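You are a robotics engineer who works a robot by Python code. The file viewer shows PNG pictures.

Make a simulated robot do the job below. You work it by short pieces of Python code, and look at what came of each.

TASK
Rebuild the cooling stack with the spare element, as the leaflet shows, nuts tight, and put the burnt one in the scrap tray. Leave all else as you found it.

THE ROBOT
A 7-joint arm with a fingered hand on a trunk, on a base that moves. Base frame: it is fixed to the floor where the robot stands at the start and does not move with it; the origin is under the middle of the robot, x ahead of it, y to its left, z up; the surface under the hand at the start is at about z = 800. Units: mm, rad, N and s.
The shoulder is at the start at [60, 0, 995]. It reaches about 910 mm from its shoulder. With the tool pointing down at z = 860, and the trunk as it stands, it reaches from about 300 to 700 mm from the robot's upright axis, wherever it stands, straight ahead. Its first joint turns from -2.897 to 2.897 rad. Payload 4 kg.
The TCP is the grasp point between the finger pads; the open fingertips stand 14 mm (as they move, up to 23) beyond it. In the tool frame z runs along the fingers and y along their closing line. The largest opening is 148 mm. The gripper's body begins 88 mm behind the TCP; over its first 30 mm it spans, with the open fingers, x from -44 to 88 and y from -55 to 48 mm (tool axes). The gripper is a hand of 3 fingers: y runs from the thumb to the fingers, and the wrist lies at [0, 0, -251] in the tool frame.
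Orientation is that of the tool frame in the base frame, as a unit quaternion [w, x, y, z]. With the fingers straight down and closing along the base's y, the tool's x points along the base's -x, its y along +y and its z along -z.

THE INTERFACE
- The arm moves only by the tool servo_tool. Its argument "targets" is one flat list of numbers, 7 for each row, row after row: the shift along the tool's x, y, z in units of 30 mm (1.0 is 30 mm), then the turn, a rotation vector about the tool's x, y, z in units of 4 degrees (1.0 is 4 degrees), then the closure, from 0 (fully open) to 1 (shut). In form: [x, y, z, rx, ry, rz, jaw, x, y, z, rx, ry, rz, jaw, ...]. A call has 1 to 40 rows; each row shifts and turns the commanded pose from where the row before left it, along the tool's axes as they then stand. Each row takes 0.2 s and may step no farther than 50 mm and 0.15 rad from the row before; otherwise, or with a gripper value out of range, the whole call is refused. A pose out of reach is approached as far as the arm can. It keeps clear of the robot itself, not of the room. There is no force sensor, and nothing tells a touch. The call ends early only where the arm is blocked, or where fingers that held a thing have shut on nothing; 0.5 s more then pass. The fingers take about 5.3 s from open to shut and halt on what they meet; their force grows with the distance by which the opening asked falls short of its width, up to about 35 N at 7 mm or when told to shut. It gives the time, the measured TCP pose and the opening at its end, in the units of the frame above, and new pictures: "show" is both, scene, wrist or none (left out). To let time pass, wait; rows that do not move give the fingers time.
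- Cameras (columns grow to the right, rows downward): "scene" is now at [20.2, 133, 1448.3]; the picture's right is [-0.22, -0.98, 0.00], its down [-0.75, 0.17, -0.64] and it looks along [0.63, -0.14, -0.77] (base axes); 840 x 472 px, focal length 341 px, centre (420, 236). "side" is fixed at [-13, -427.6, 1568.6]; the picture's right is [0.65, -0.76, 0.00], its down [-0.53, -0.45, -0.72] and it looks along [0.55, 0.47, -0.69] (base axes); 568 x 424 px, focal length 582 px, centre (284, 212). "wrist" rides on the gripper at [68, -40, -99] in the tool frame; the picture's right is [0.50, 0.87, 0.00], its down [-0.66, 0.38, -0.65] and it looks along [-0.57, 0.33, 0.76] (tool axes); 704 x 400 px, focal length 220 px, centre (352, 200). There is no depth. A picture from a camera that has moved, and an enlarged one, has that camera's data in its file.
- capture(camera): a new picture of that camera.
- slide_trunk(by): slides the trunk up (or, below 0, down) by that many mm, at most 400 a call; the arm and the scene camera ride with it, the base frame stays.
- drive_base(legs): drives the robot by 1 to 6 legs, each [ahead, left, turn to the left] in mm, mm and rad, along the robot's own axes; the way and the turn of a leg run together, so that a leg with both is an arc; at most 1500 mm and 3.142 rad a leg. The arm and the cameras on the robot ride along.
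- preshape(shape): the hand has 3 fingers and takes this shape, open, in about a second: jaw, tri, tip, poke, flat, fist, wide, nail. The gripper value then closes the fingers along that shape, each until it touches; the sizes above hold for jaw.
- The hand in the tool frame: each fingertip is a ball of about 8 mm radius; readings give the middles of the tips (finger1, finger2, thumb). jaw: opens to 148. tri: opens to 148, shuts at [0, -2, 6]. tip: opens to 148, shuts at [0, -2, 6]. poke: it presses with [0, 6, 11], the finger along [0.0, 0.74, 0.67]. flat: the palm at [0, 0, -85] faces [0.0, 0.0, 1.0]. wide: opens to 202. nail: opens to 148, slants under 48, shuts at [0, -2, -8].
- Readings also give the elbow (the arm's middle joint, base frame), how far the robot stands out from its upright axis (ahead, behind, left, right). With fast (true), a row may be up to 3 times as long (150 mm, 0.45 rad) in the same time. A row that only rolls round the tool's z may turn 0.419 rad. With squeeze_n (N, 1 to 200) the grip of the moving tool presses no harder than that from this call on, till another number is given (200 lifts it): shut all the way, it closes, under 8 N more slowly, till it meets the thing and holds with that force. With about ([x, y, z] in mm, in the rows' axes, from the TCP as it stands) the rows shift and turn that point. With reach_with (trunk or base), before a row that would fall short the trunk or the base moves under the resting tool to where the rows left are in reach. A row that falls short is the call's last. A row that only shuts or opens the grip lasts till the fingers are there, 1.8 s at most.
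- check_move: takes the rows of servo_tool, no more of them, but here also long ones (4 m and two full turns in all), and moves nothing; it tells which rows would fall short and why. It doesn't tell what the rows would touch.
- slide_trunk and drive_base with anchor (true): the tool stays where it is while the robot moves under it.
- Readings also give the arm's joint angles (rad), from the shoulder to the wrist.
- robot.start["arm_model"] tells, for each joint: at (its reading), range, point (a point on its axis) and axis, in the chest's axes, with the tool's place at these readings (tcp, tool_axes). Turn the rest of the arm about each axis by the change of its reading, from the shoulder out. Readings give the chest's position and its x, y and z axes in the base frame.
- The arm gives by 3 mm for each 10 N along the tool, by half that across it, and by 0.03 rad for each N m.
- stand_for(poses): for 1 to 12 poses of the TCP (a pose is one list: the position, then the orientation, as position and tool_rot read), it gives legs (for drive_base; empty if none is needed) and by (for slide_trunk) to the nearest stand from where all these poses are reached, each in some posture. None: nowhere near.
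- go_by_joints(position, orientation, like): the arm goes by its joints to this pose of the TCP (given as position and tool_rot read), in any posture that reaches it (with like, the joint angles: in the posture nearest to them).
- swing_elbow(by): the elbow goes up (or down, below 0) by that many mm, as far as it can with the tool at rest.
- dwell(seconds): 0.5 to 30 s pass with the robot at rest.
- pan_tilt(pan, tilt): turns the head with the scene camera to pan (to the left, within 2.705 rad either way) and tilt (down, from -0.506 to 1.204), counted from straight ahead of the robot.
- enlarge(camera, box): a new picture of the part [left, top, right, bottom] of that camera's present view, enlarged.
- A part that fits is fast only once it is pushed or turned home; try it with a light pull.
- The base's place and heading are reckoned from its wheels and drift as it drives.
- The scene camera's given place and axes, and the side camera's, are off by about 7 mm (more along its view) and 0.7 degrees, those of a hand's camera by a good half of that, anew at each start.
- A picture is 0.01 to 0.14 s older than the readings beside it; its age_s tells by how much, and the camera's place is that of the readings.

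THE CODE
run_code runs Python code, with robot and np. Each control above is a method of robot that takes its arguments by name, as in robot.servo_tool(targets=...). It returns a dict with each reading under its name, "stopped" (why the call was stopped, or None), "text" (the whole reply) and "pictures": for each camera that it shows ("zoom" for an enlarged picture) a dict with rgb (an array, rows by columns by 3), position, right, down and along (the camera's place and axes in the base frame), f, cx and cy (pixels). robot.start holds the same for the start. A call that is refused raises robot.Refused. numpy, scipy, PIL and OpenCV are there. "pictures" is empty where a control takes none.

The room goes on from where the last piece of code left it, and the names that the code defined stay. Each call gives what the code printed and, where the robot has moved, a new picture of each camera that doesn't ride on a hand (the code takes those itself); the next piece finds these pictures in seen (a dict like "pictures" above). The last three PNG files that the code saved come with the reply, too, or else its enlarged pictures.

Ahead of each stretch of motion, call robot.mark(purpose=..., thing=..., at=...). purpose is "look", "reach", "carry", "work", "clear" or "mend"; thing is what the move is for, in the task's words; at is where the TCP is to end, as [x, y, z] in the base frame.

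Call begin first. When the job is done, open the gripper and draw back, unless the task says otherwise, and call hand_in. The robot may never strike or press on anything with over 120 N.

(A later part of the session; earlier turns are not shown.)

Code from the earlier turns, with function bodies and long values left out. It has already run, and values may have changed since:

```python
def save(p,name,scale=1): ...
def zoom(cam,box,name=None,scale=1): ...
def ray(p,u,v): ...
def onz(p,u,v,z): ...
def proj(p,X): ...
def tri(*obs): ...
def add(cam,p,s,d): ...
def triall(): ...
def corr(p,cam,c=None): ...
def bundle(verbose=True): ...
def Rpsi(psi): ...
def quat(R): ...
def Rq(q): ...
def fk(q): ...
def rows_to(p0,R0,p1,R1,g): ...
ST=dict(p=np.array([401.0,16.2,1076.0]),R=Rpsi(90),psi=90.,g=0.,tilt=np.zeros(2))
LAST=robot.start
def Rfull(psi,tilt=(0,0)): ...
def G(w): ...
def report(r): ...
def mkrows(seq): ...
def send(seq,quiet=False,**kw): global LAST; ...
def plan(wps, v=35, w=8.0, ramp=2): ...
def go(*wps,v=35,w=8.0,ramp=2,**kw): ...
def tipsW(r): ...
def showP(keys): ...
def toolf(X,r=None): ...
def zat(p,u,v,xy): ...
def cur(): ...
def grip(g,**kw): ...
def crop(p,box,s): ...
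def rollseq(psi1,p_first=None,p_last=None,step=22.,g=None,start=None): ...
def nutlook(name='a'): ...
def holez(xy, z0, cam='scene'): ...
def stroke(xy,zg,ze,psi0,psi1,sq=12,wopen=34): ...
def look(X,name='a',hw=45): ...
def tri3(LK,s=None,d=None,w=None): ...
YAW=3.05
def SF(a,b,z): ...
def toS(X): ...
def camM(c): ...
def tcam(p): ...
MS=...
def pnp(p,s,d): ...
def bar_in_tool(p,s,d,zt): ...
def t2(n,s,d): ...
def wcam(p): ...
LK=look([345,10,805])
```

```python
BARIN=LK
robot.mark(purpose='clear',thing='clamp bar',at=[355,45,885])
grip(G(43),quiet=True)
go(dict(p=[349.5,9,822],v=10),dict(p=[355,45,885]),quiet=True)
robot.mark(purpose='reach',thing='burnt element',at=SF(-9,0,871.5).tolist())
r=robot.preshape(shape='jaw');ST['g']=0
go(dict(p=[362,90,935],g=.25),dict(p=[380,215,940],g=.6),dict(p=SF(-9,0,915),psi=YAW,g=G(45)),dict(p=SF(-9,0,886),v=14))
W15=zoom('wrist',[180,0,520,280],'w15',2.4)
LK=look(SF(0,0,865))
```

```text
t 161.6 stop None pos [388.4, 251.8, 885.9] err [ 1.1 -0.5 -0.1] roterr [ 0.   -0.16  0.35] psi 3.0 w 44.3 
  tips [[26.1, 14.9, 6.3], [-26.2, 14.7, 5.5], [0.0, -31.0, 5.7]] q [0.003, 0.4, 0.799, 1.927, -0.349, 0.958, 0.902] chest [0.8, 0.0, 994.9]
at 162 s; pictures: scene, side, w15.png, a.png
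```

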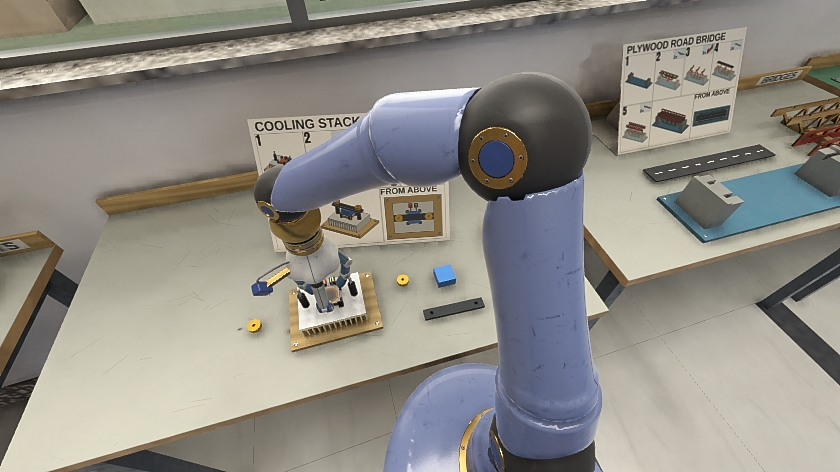

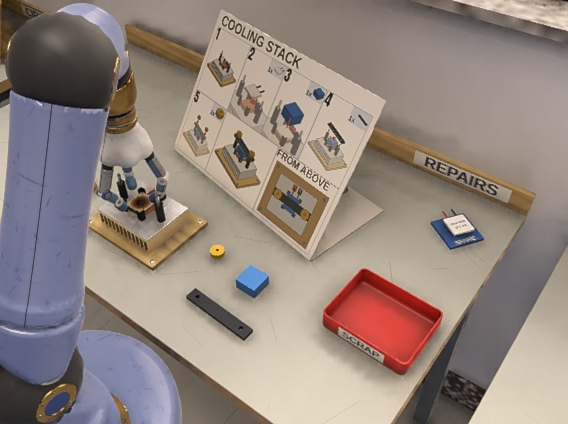

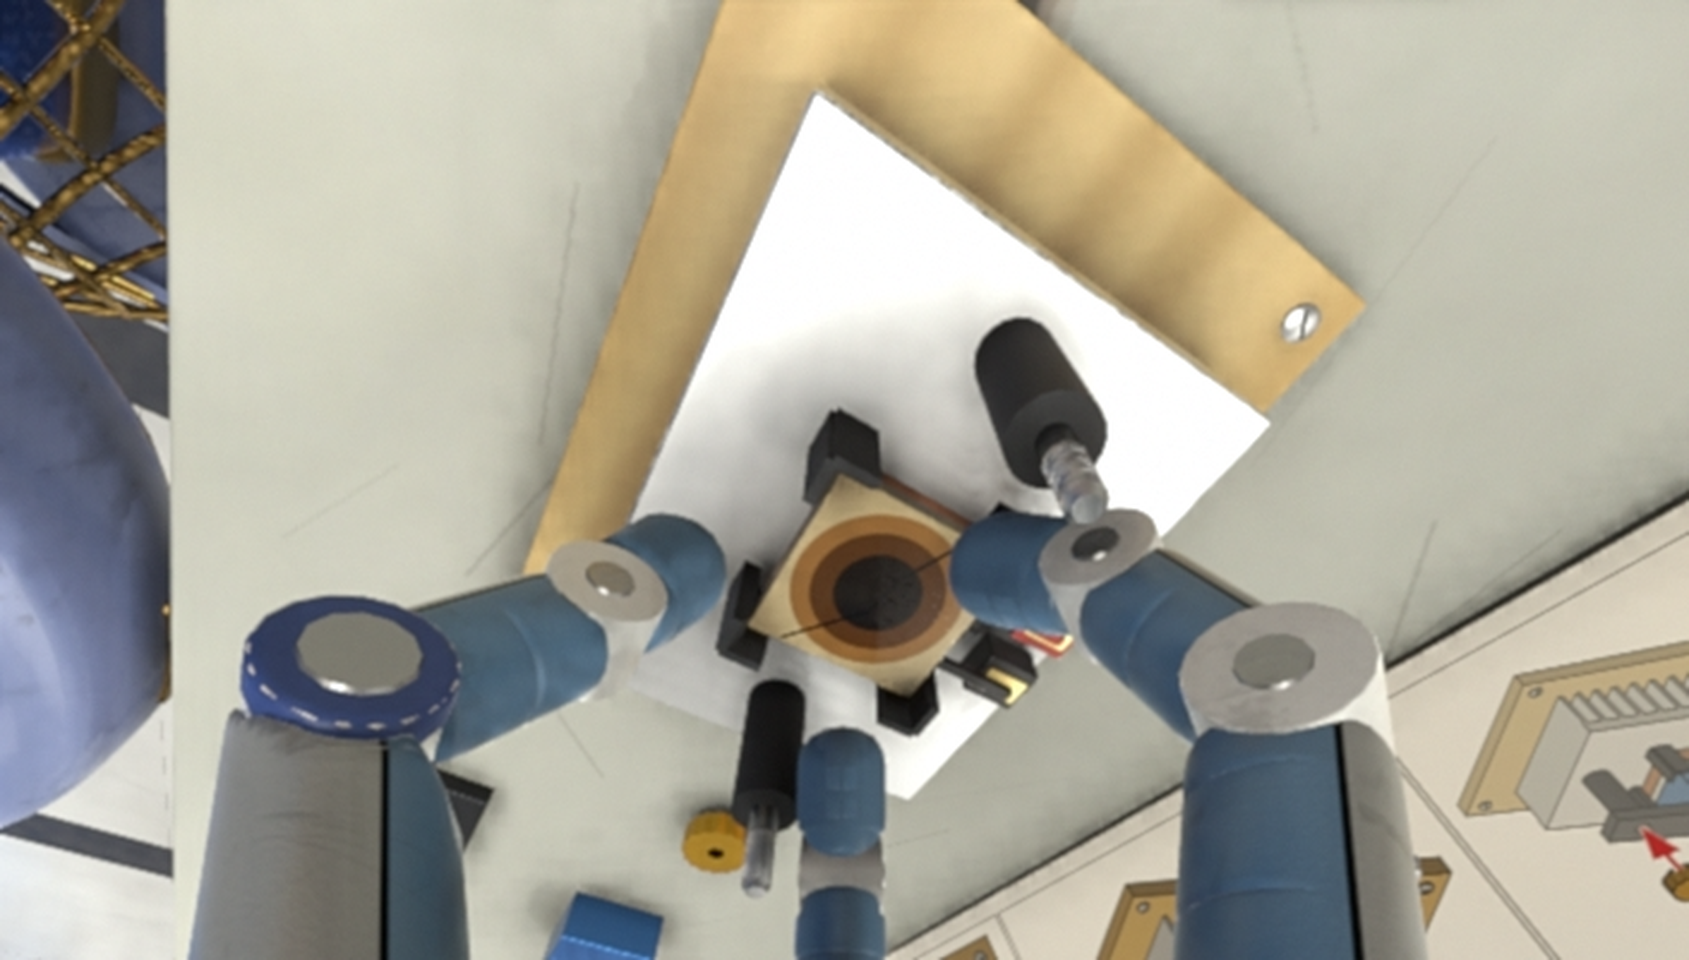

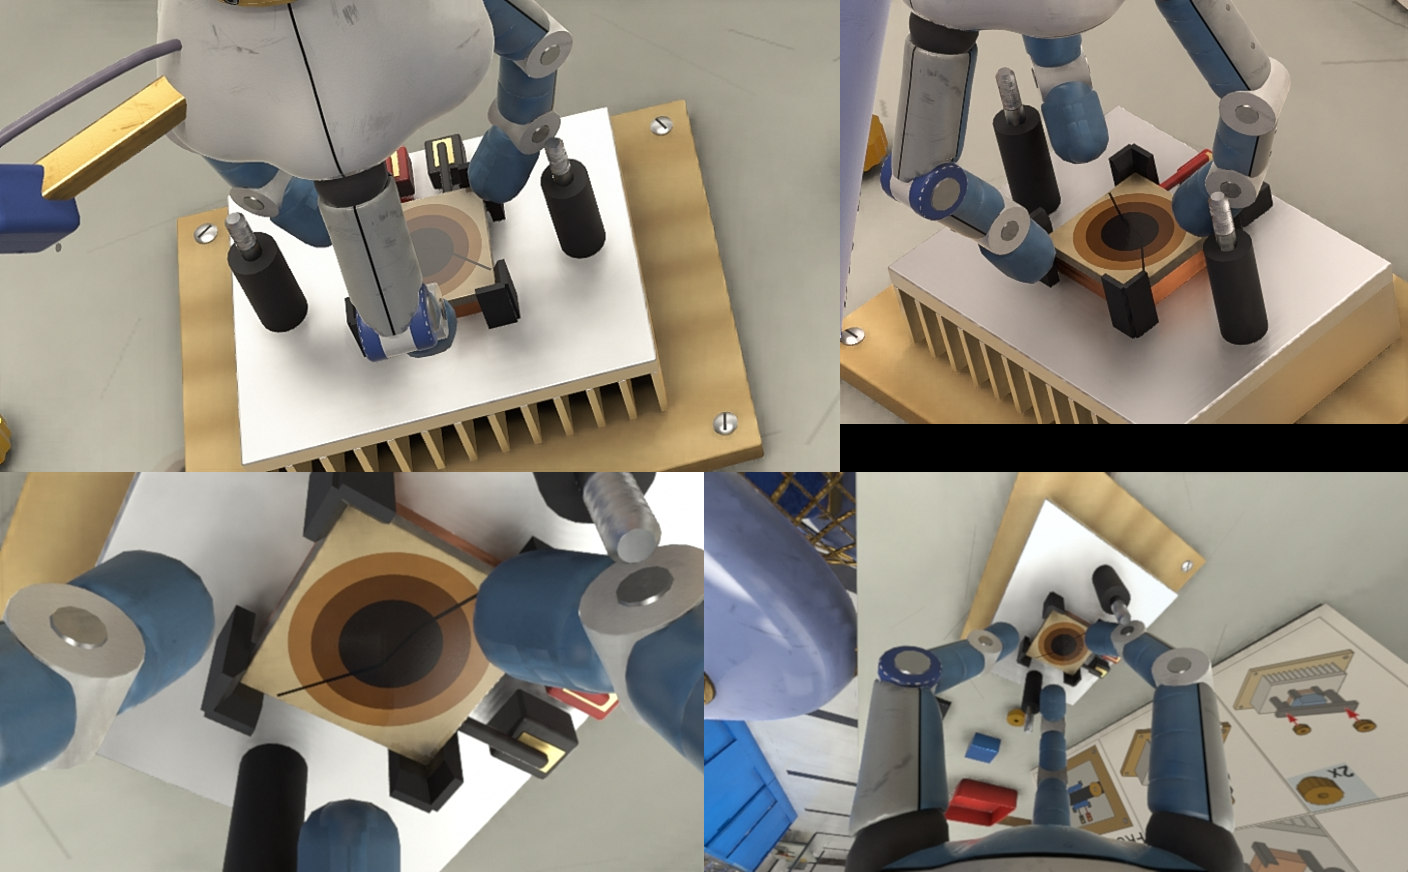

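```python
MS.update(elFL=(-20,20,857.6),elFR=(-20,-20,857.6),elBR=(20,-20,857.6),elBL=(20,20,857.6),studL=(0,48.15,900.),studR=(0,-48.15,900.))
c,t,R=pnp(W15,2.4,dict(studL=(1088,509),studR=(756,890),hsFL=(817,92),hsBL=(1272,424),hsBR=(907,800),scBL=(1301,321),bBL=(1368,304),elFL=(840,474),elFR=(747,624),elBR=(908,697)))
off=t-ST['p'];print(off)
tgt=SF(-9,0,871.8)-off*.7
go(dict(p=tgt),v=5,ramp=1)
LK=look(SF(0,0,865),'b',32)
grip(1,squeeze_n=8)
LK=look(SF(0,0,865),'a',32)
```

```text
pnp res 3.9 TCP(S) [ -7.5  -0.9 885.4] cmd(S) [ -9.   0. 886.] roterr [-0.21  0.08  0.25]
[ 1.593 -0.864 -0.622]
t 162.7 stop None pos [386.9, 252.9, 872.9] err [ 0.7 -0.   0.7] roterr [ 0.   -0.16  0.35] psi 3.0 w 44.3 
  tips [[26.1, 14.9, 6.3], [-26.2, 14.7, 5.5], [0.0, -31.0, 5.7]] q [-0.014, 0.421, 0.784, 1.944, -0.372, 0.922, 0.923] chest [0.9, 0.0, 994.9]
t 164.9 stop None pos [386.4, 252.8, 873.3] err [ 0.2 -0.1  1.1] roterr [0.   0.   0.35] psi 3.0 w 18.9 
  tips [[22.9, 11.6, 6.5], [-22.3, 12.4, 5.3], [0.8, -8.9, 5.8]] q [-0.014, 0.421, 0.784, 1.944, -0.37, 0.923, 0.922] chest [0.7, 0.0, 994.9]
at 165 s; pictures: scene, side, b.png, a.png
```

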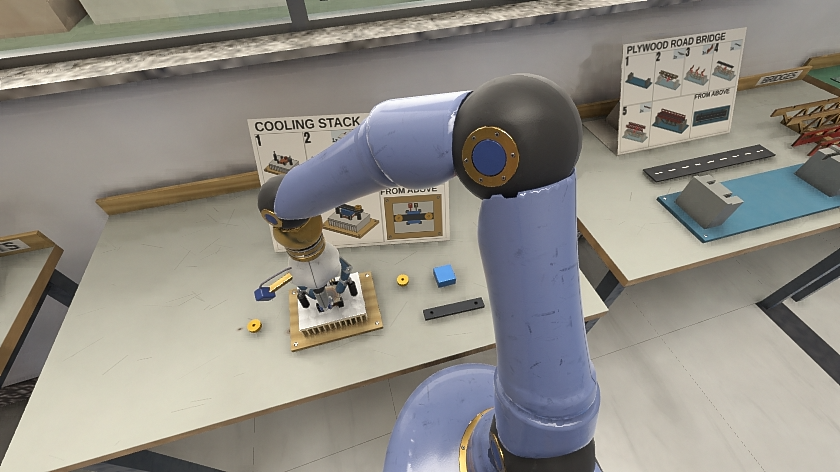

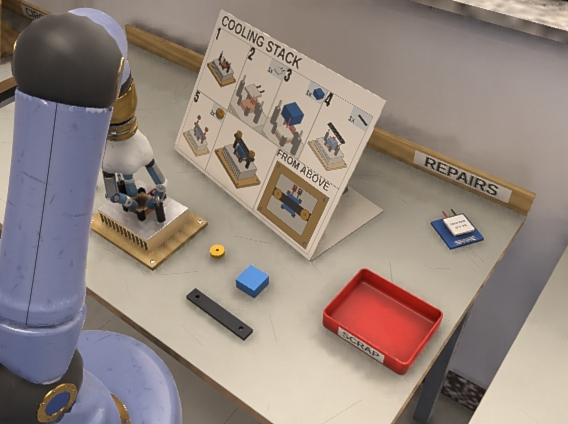

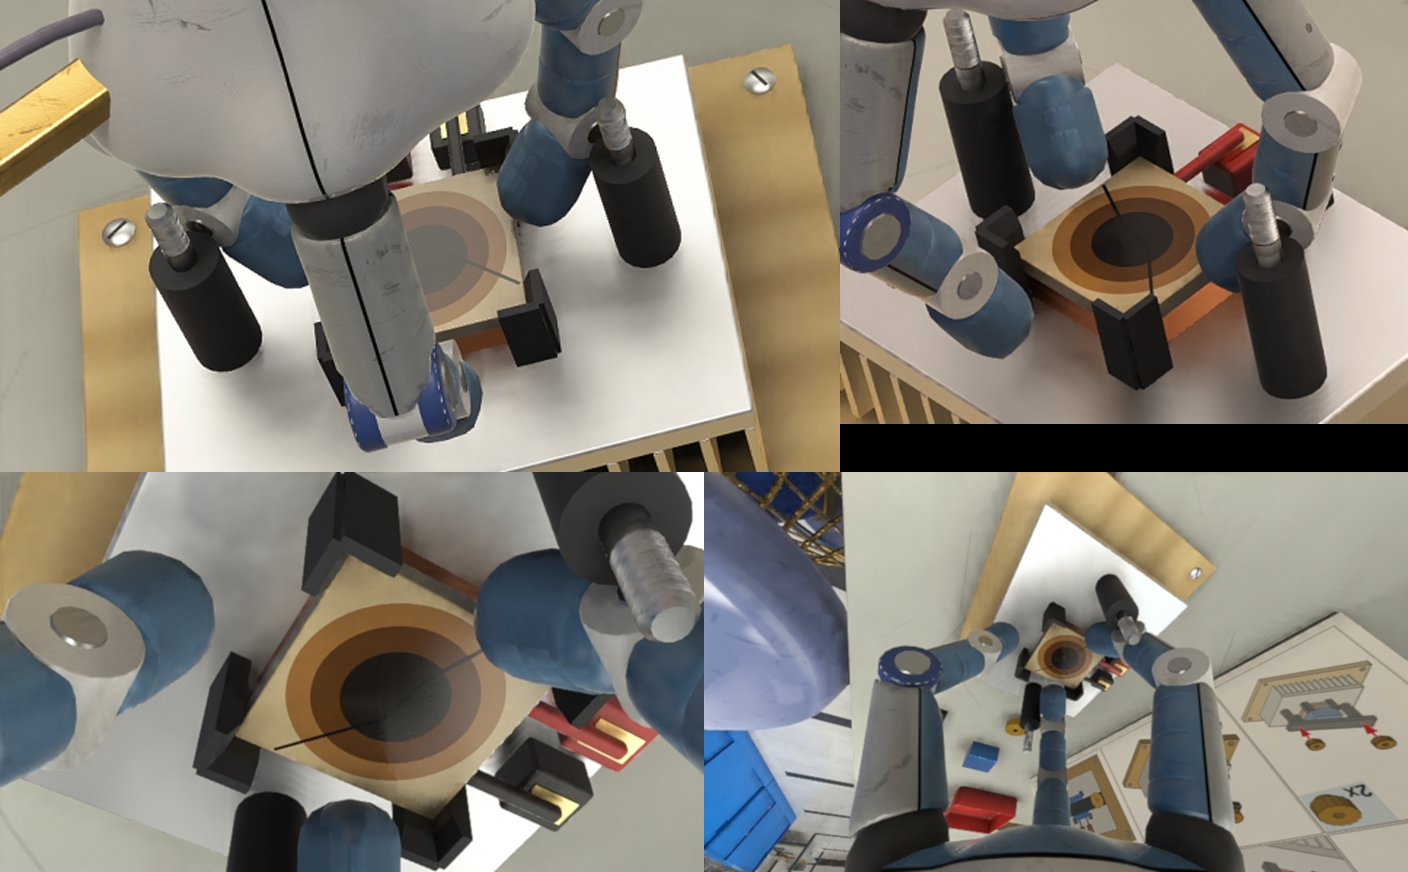

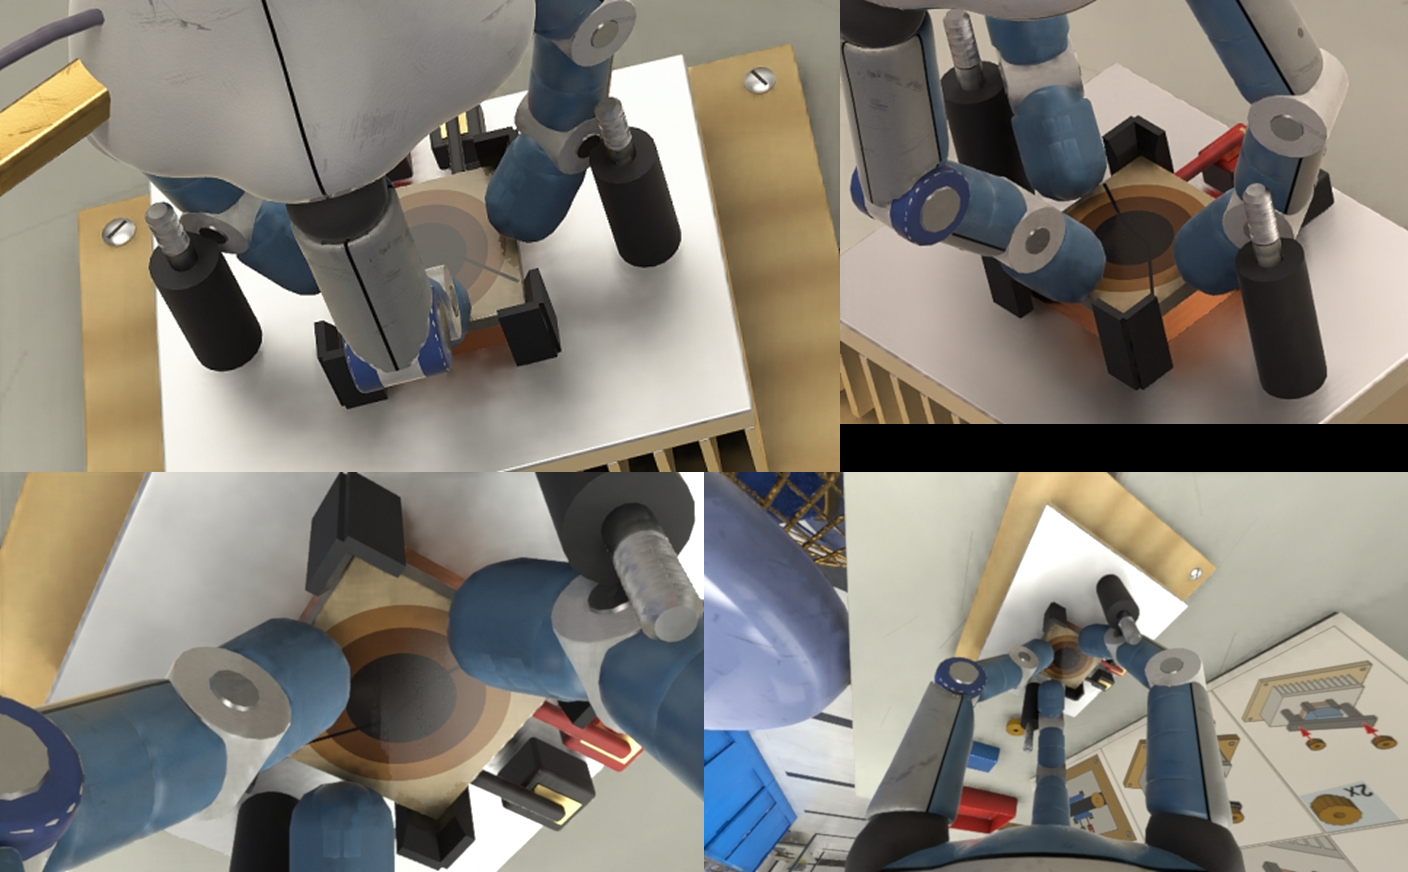

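```python
ELG=dict(cmd=ST['p'].copy(),LK=LK,tips=LAST['fingertips'])
robot.mark(purpose='carry',thing='burnt element',at=[485,-200,824])
go(dict(p=ST['p']+[0,0,16]),v=5,ramp=2)
LK=look(SF(0,0,870),'a',32)
```

```text
t 166.3 stop stopped in row 6: the held thing left the tool; the commanded pose is now the measured one pos [387.4, 252.0, 886.5] err [ 1.2 -0.9 -1.7] roterr [ 0.   -0.16  0.35] psi 3.0 w 12.2 
  tips [[12.5, 7.0, 1.5], [-10.8, 7.3, 1.7], [0.4, -1.9, 3.1]] q [-0.002, 0.396, 0.796, 1.927, -0.344, 0.958, 0.901] chest [0.9, 0.0, 994.9]
Traceback (most recent call last):
  File "code43", line 3, in <module>
    go(dict(p=ST['p']+[0,0,16]),v=5,ramp=2)
    ~~^^^^^^^^^^^^^^^^^^^^^^^^^^^^^^^^^^^^^
  File "code11", line 43, in go
    assert not r['stopped'],r['text']
           ^^^^^^^^^^^^^^^^
AssertionError: time_s: 166.3
position: [387.4, 252.0, 886.5]
tool_rot: [0.001, 0.686, 0.728, 0.001]
grip_width: 12.2
shape: jaw
fingertips: [[12.5, 7.0, 1.5], [-10.8, 7.3, 1.7], [0.4, -1.9, 3.1]]
joint angles: [-0.002, 0.396, 0.796, 1.927, -0.344, 0.958, 0.901]
elbow: [210.5, 25.3, 1294.3]
joints allow a turn about the tool's z of: [2.269, -4.538]
trunk travel left (down, up): [-430.0, 160.0]
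robot x, y, heading: [0.1, 2.9, -0.001]
stands out: [441.0, 285.0, 345.0, 261.0]
chest position: [0.9, 0.0, 994.9]
chest axes: [[1.0, -0.0001, 0.0], [0.0001, 1.0, -0.0001], [0.0, 0.0001, 1.0]]
head pan, tilt: [-0.222, 0.874]
stopped in row 6: the held thing left the tool; the commanded pose is now the measured one
at 166 s; pictures: scene, side
```

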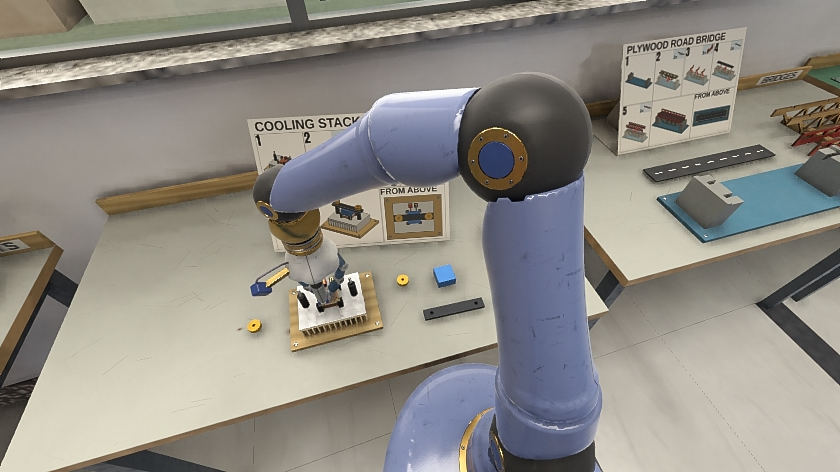

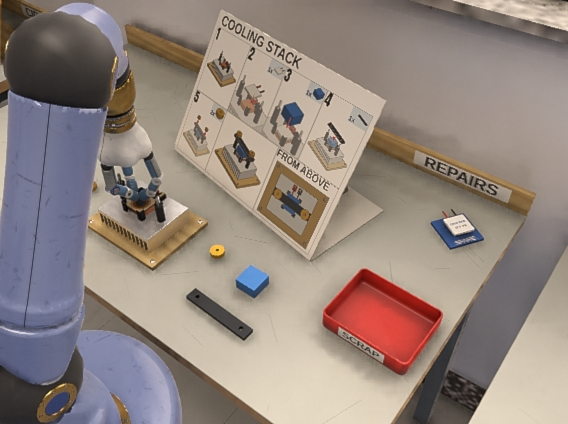

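```python
LK=look(SF(0,0,865),'a',32)
L0=ELG['LK'];save(np.hstack([crop(L0[1],(130,100,430,400),3),crop(L0[2],(250,50,550,350),3)]),'b.png')
```

```text
at 167 s; pictures: a.png, b.png
```

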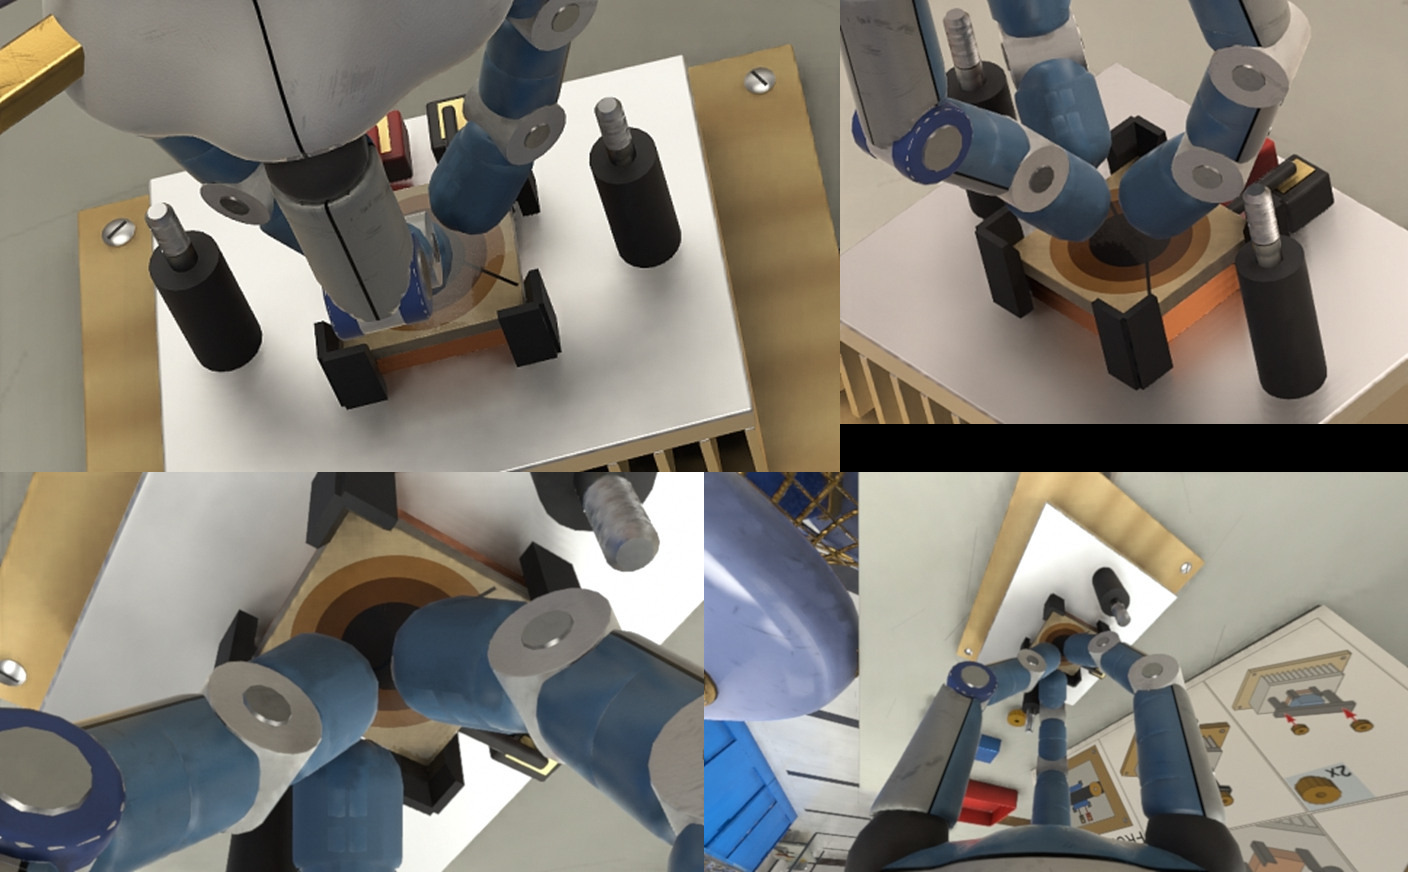

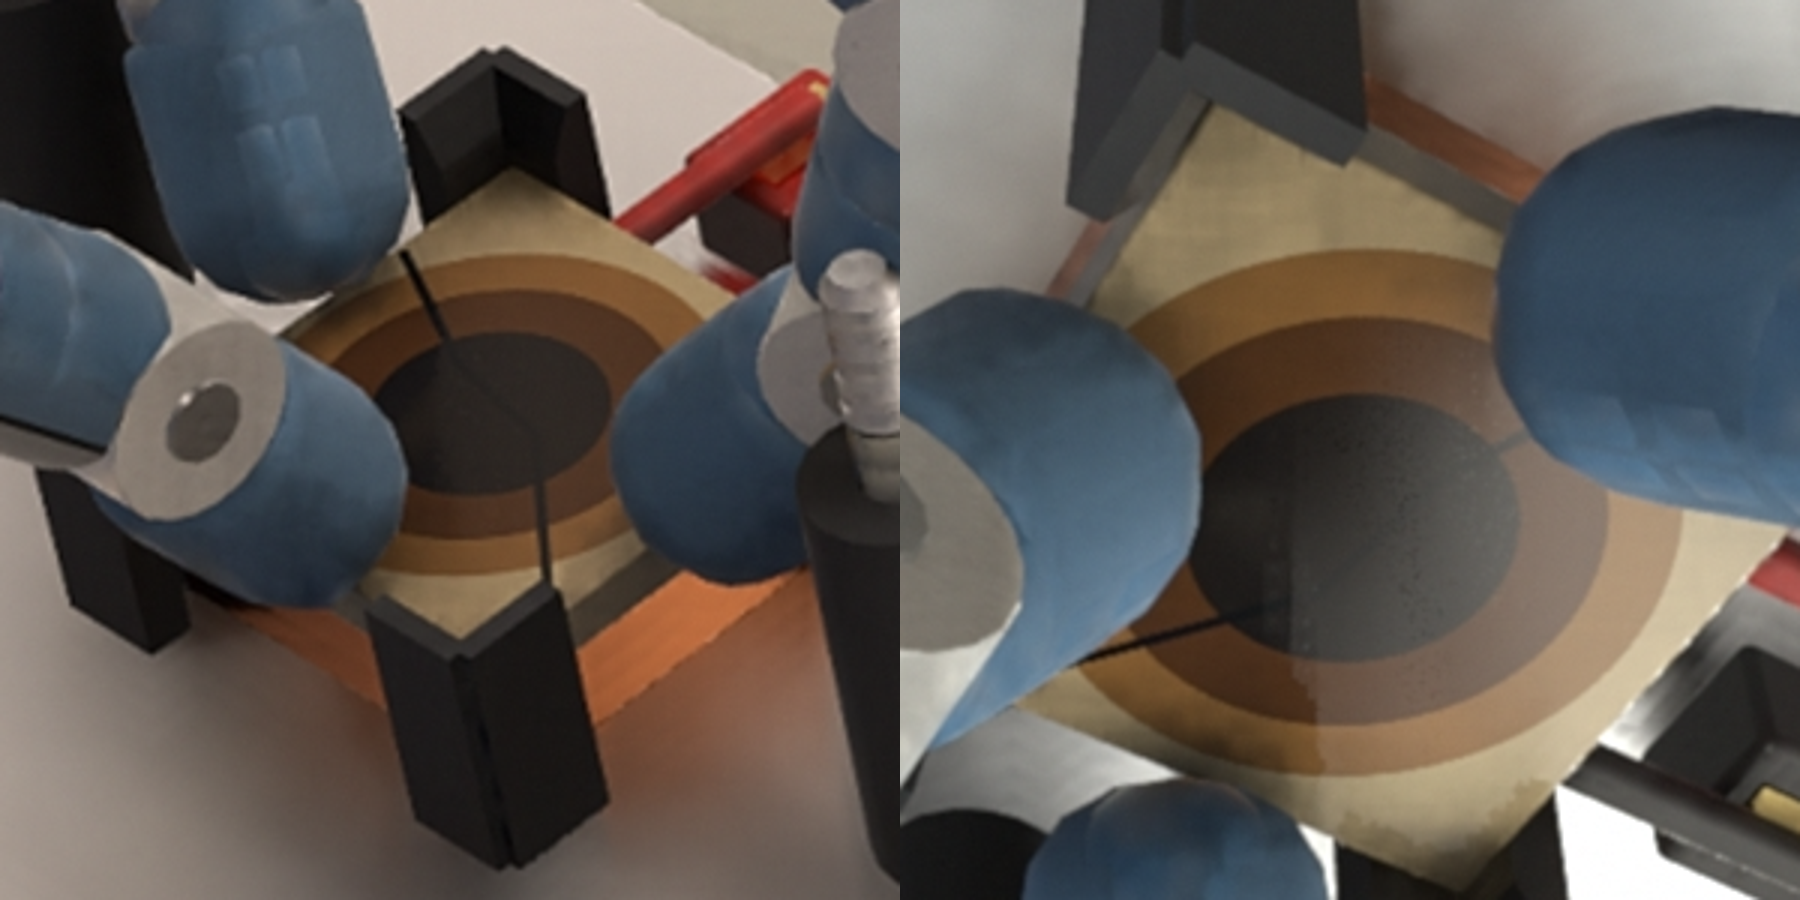

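```python
ST['p']=np.array([386.4,252.6,886.3])
W16=zoom('wrist',[180,0,520,280],'w16',2.4)
```

```text
at 167 s; pictures: w16.png
```

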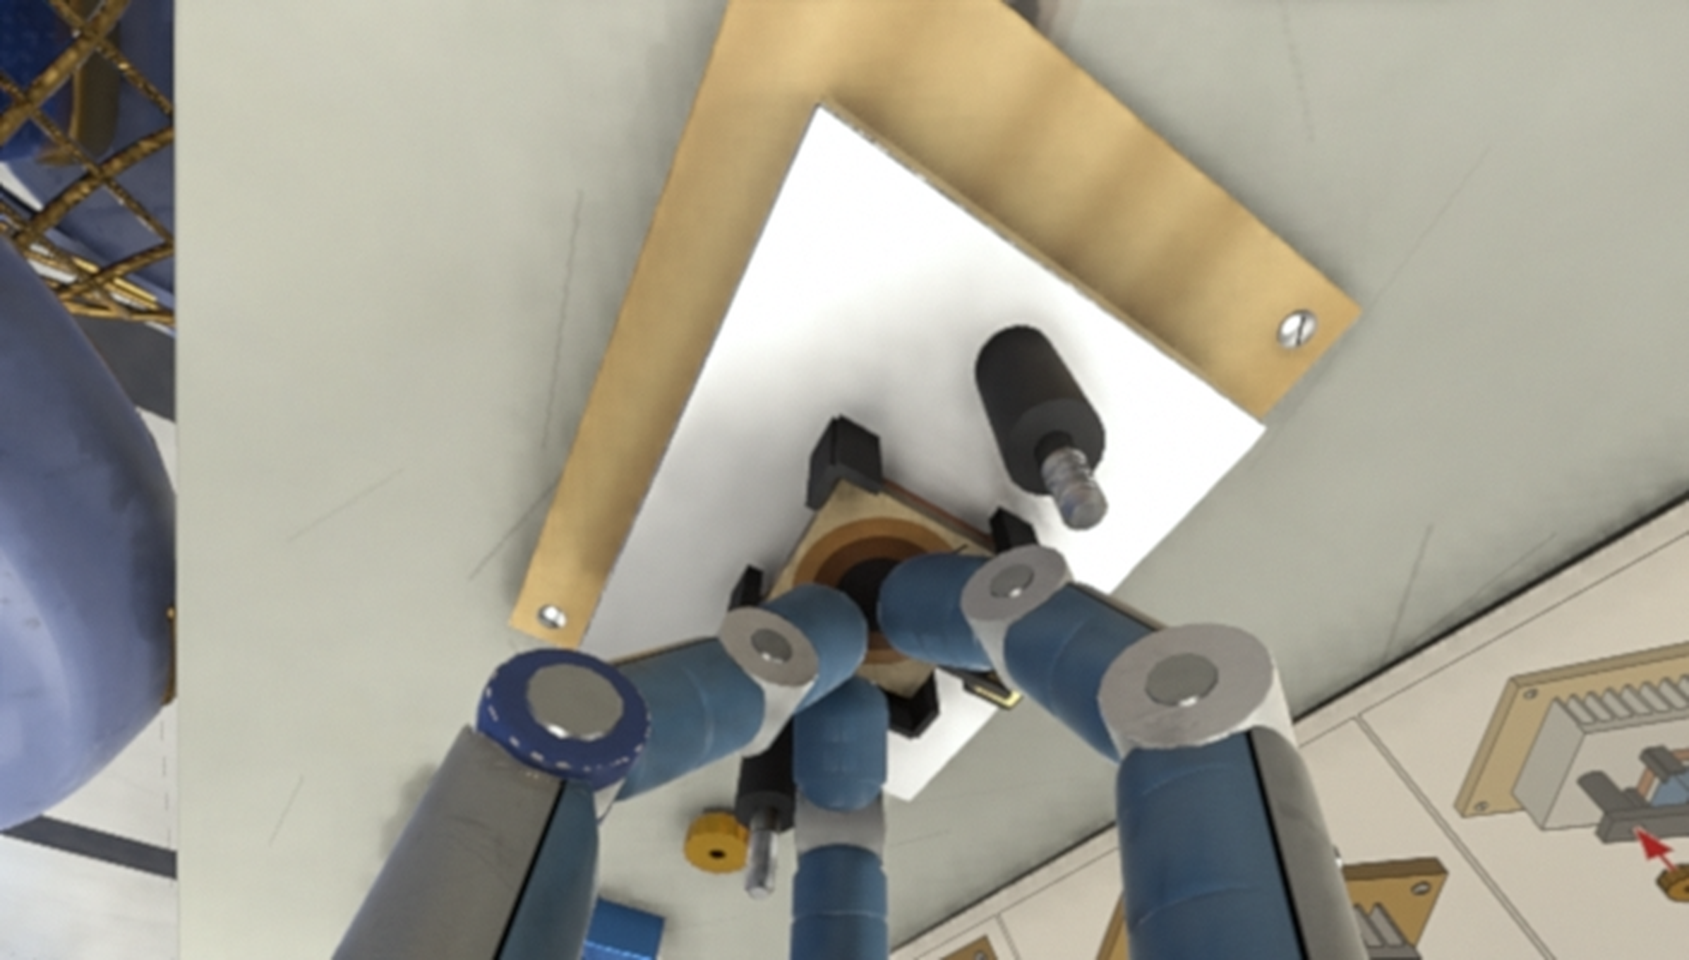

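```python
c,t,R=pnp(W16,2.4,dict(studL=(1086,516),studR=(759,890),hsFL=(820,102),hsBL=(1267,428),hsBR=(907,800),scBL=(1297,329),bBL=(1363,312),scFR=(552,616),bFR=(509,624)))
off=t-ST['p'];print(off)
tgt=SF(-8.3,0,861.3)-off*.7
robot.mark(purpose='mend',thing='burnt element',at=tgt.tolist())
grip(G(52),quiet=True)
go(dict(p=[tgt[0],tgt[1],880]),dict(p=tgt),v=6,ramp=1)
LK=look(SF(0,0,865),'b',32)
```

```text
pnp res 2.2 TCP(S) [ -8.3  -0.  886.4] cmd(S) [ -9.9   0.3 886.3] roterr [-0.08  0.04  0.42]
[ 1.563 -0.259  0.121]
t 169.0 stop None pos [387.6, 252.5, 862.0] err [ 0.7 -0.   0.8] roterr [0.   0.   0.35] psi 3.0 w 53.7 
  tips [[30.8, 17.3, 6.6], [-30.4, 16.8, 6.7], [0.2, -33.6, 5.7]] q [-0.031, 0.44, 0.763, 1.953, -0.386, 0.897, 0.934] chest [0.9, 0.0, 994.9]
at 169 s; pictures: scene, side, b.png
```

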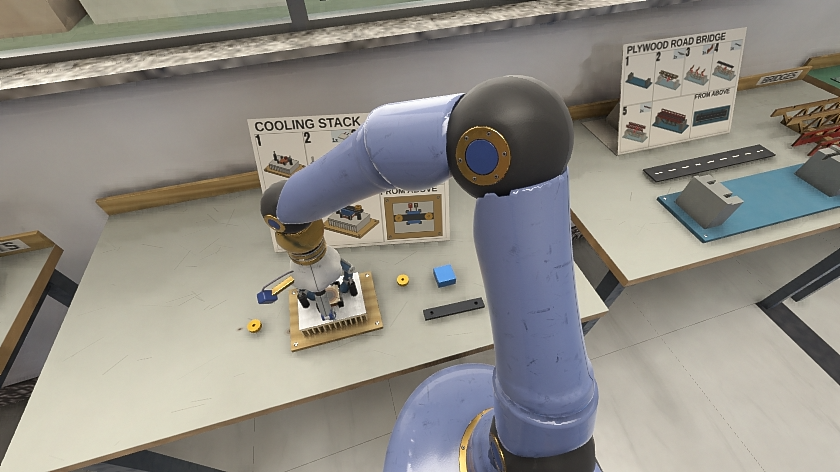

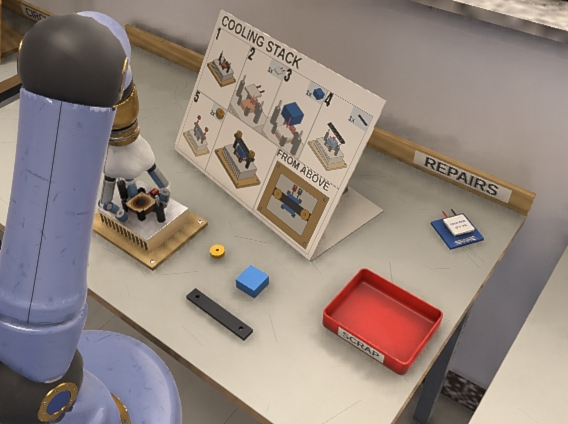

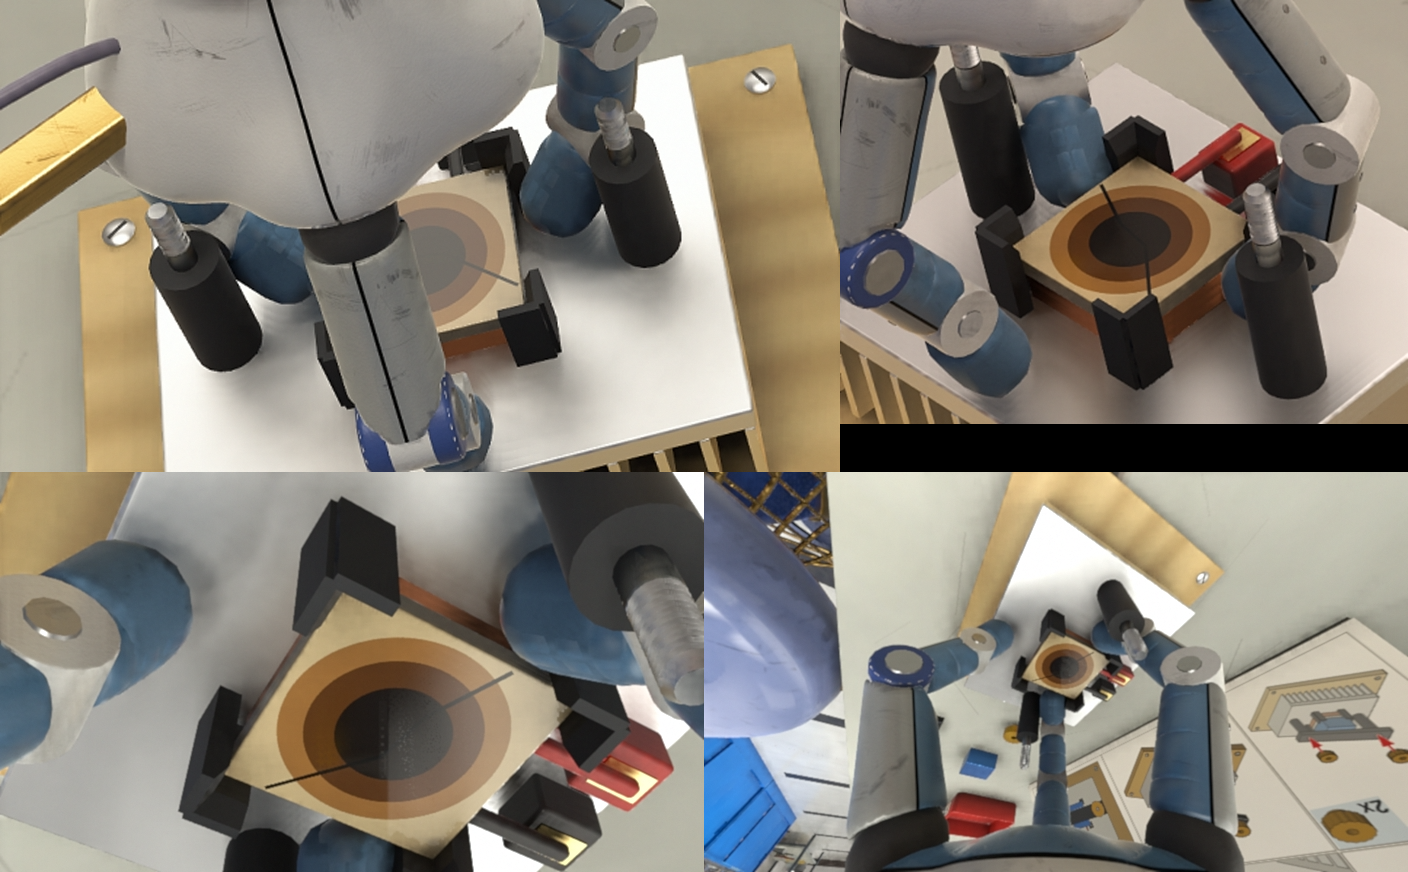

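```python
ELOPEN=LK
grip(1,squeeze_n=8)
LK=look(SF(0,0,865),'a',32)
ELG=dict(cmd=ST['p'].copy(),LK=LK,tips=LAST['fingertips'],W=zoom('wrist',[180,0,520,280],'w17',2.4),r=LAST)
```

```text
t 171.1 stop None pos [387.2, 252.5, 861.9] err [ 0.3 -0.   0.7] roterr [ 0.   -0.16  0.35] psi 3.0 w 31.7 
  tips [[25.9, 13.8, 5.3], [-24.7, 13.9, 5.6], [0.3, -16.2, 5.4]] q [-0.031, 0.438, 0.763, 1.955, -0.386, 0.895, 0.934] chest [0.8, 0.0, 994.9]
at 171 s; pictures: scene, side, a.png, w17.png
```

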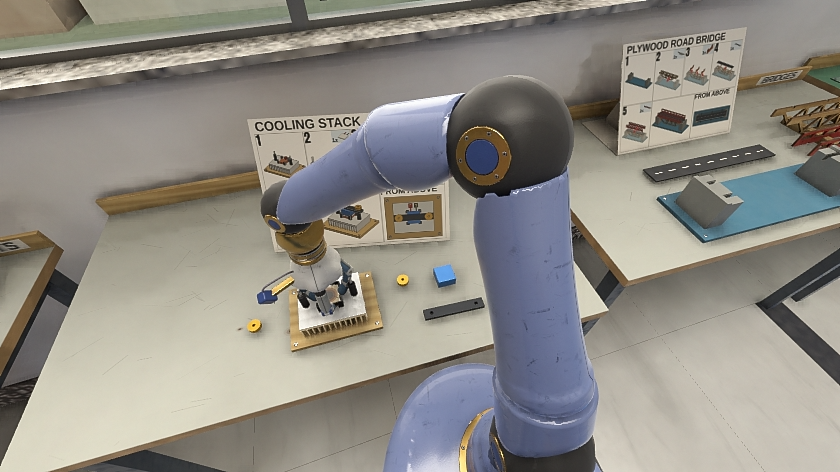

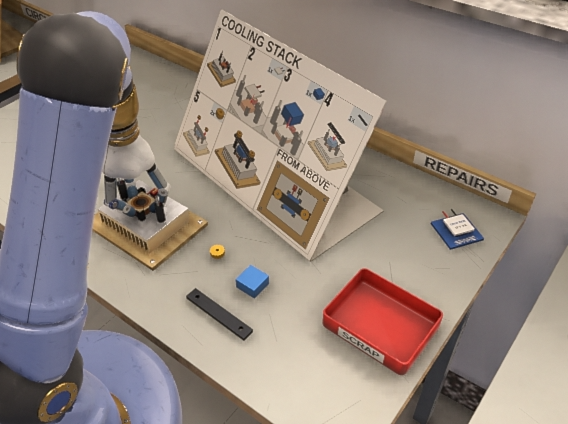

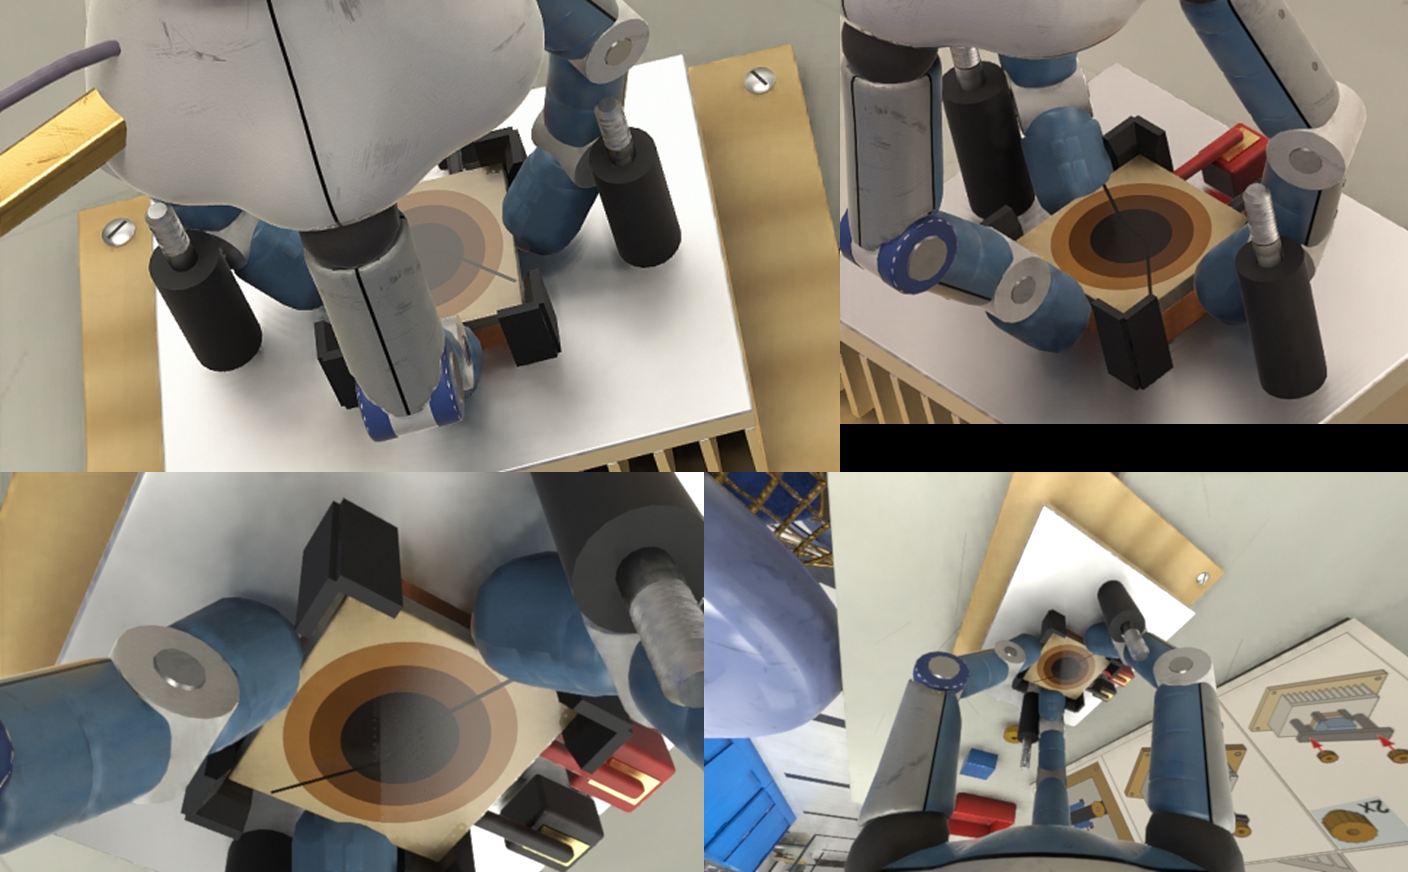

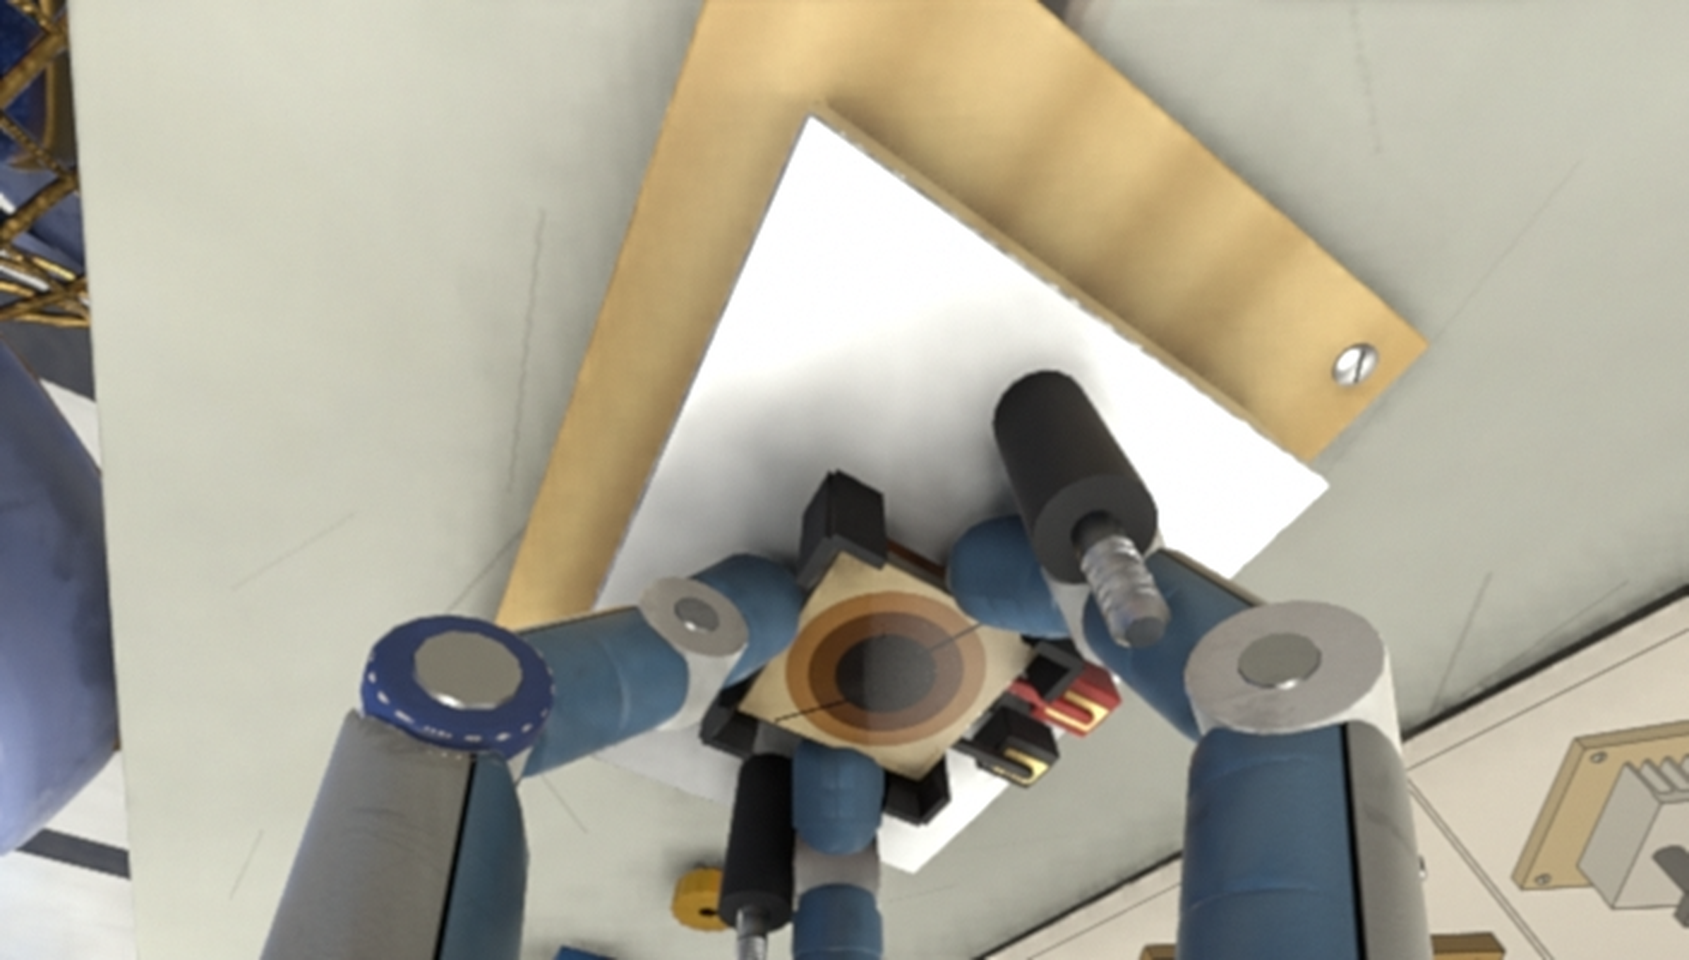

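```python
robot.mark(purpose='carry',thing='burnt element',at=[485,-200,824])
go(dict(p=ST['p']+[0,0,20]),v=5,ramp=2)
LK=look(SF(0,0,870),'a',32)
```

```text
t 172.6 stop None pos [386.9, 252.6, 882.8] err [-0.   0.1  1.6] roterr [ 0.   -0.16  0.44] psi 3.0 w 32.4 
  tips [[25.3, 15.1, 5.5], [-25.0, 14.4, 6.5], [0.3, -16.2, 5.4]] q [-0.012, 0.4, 0.782, 1.932, -0.347, 0.944, 0.901] chest [0.7, 0.0, 994.9]
at 173 s; pictures: scene, side, a.png
```

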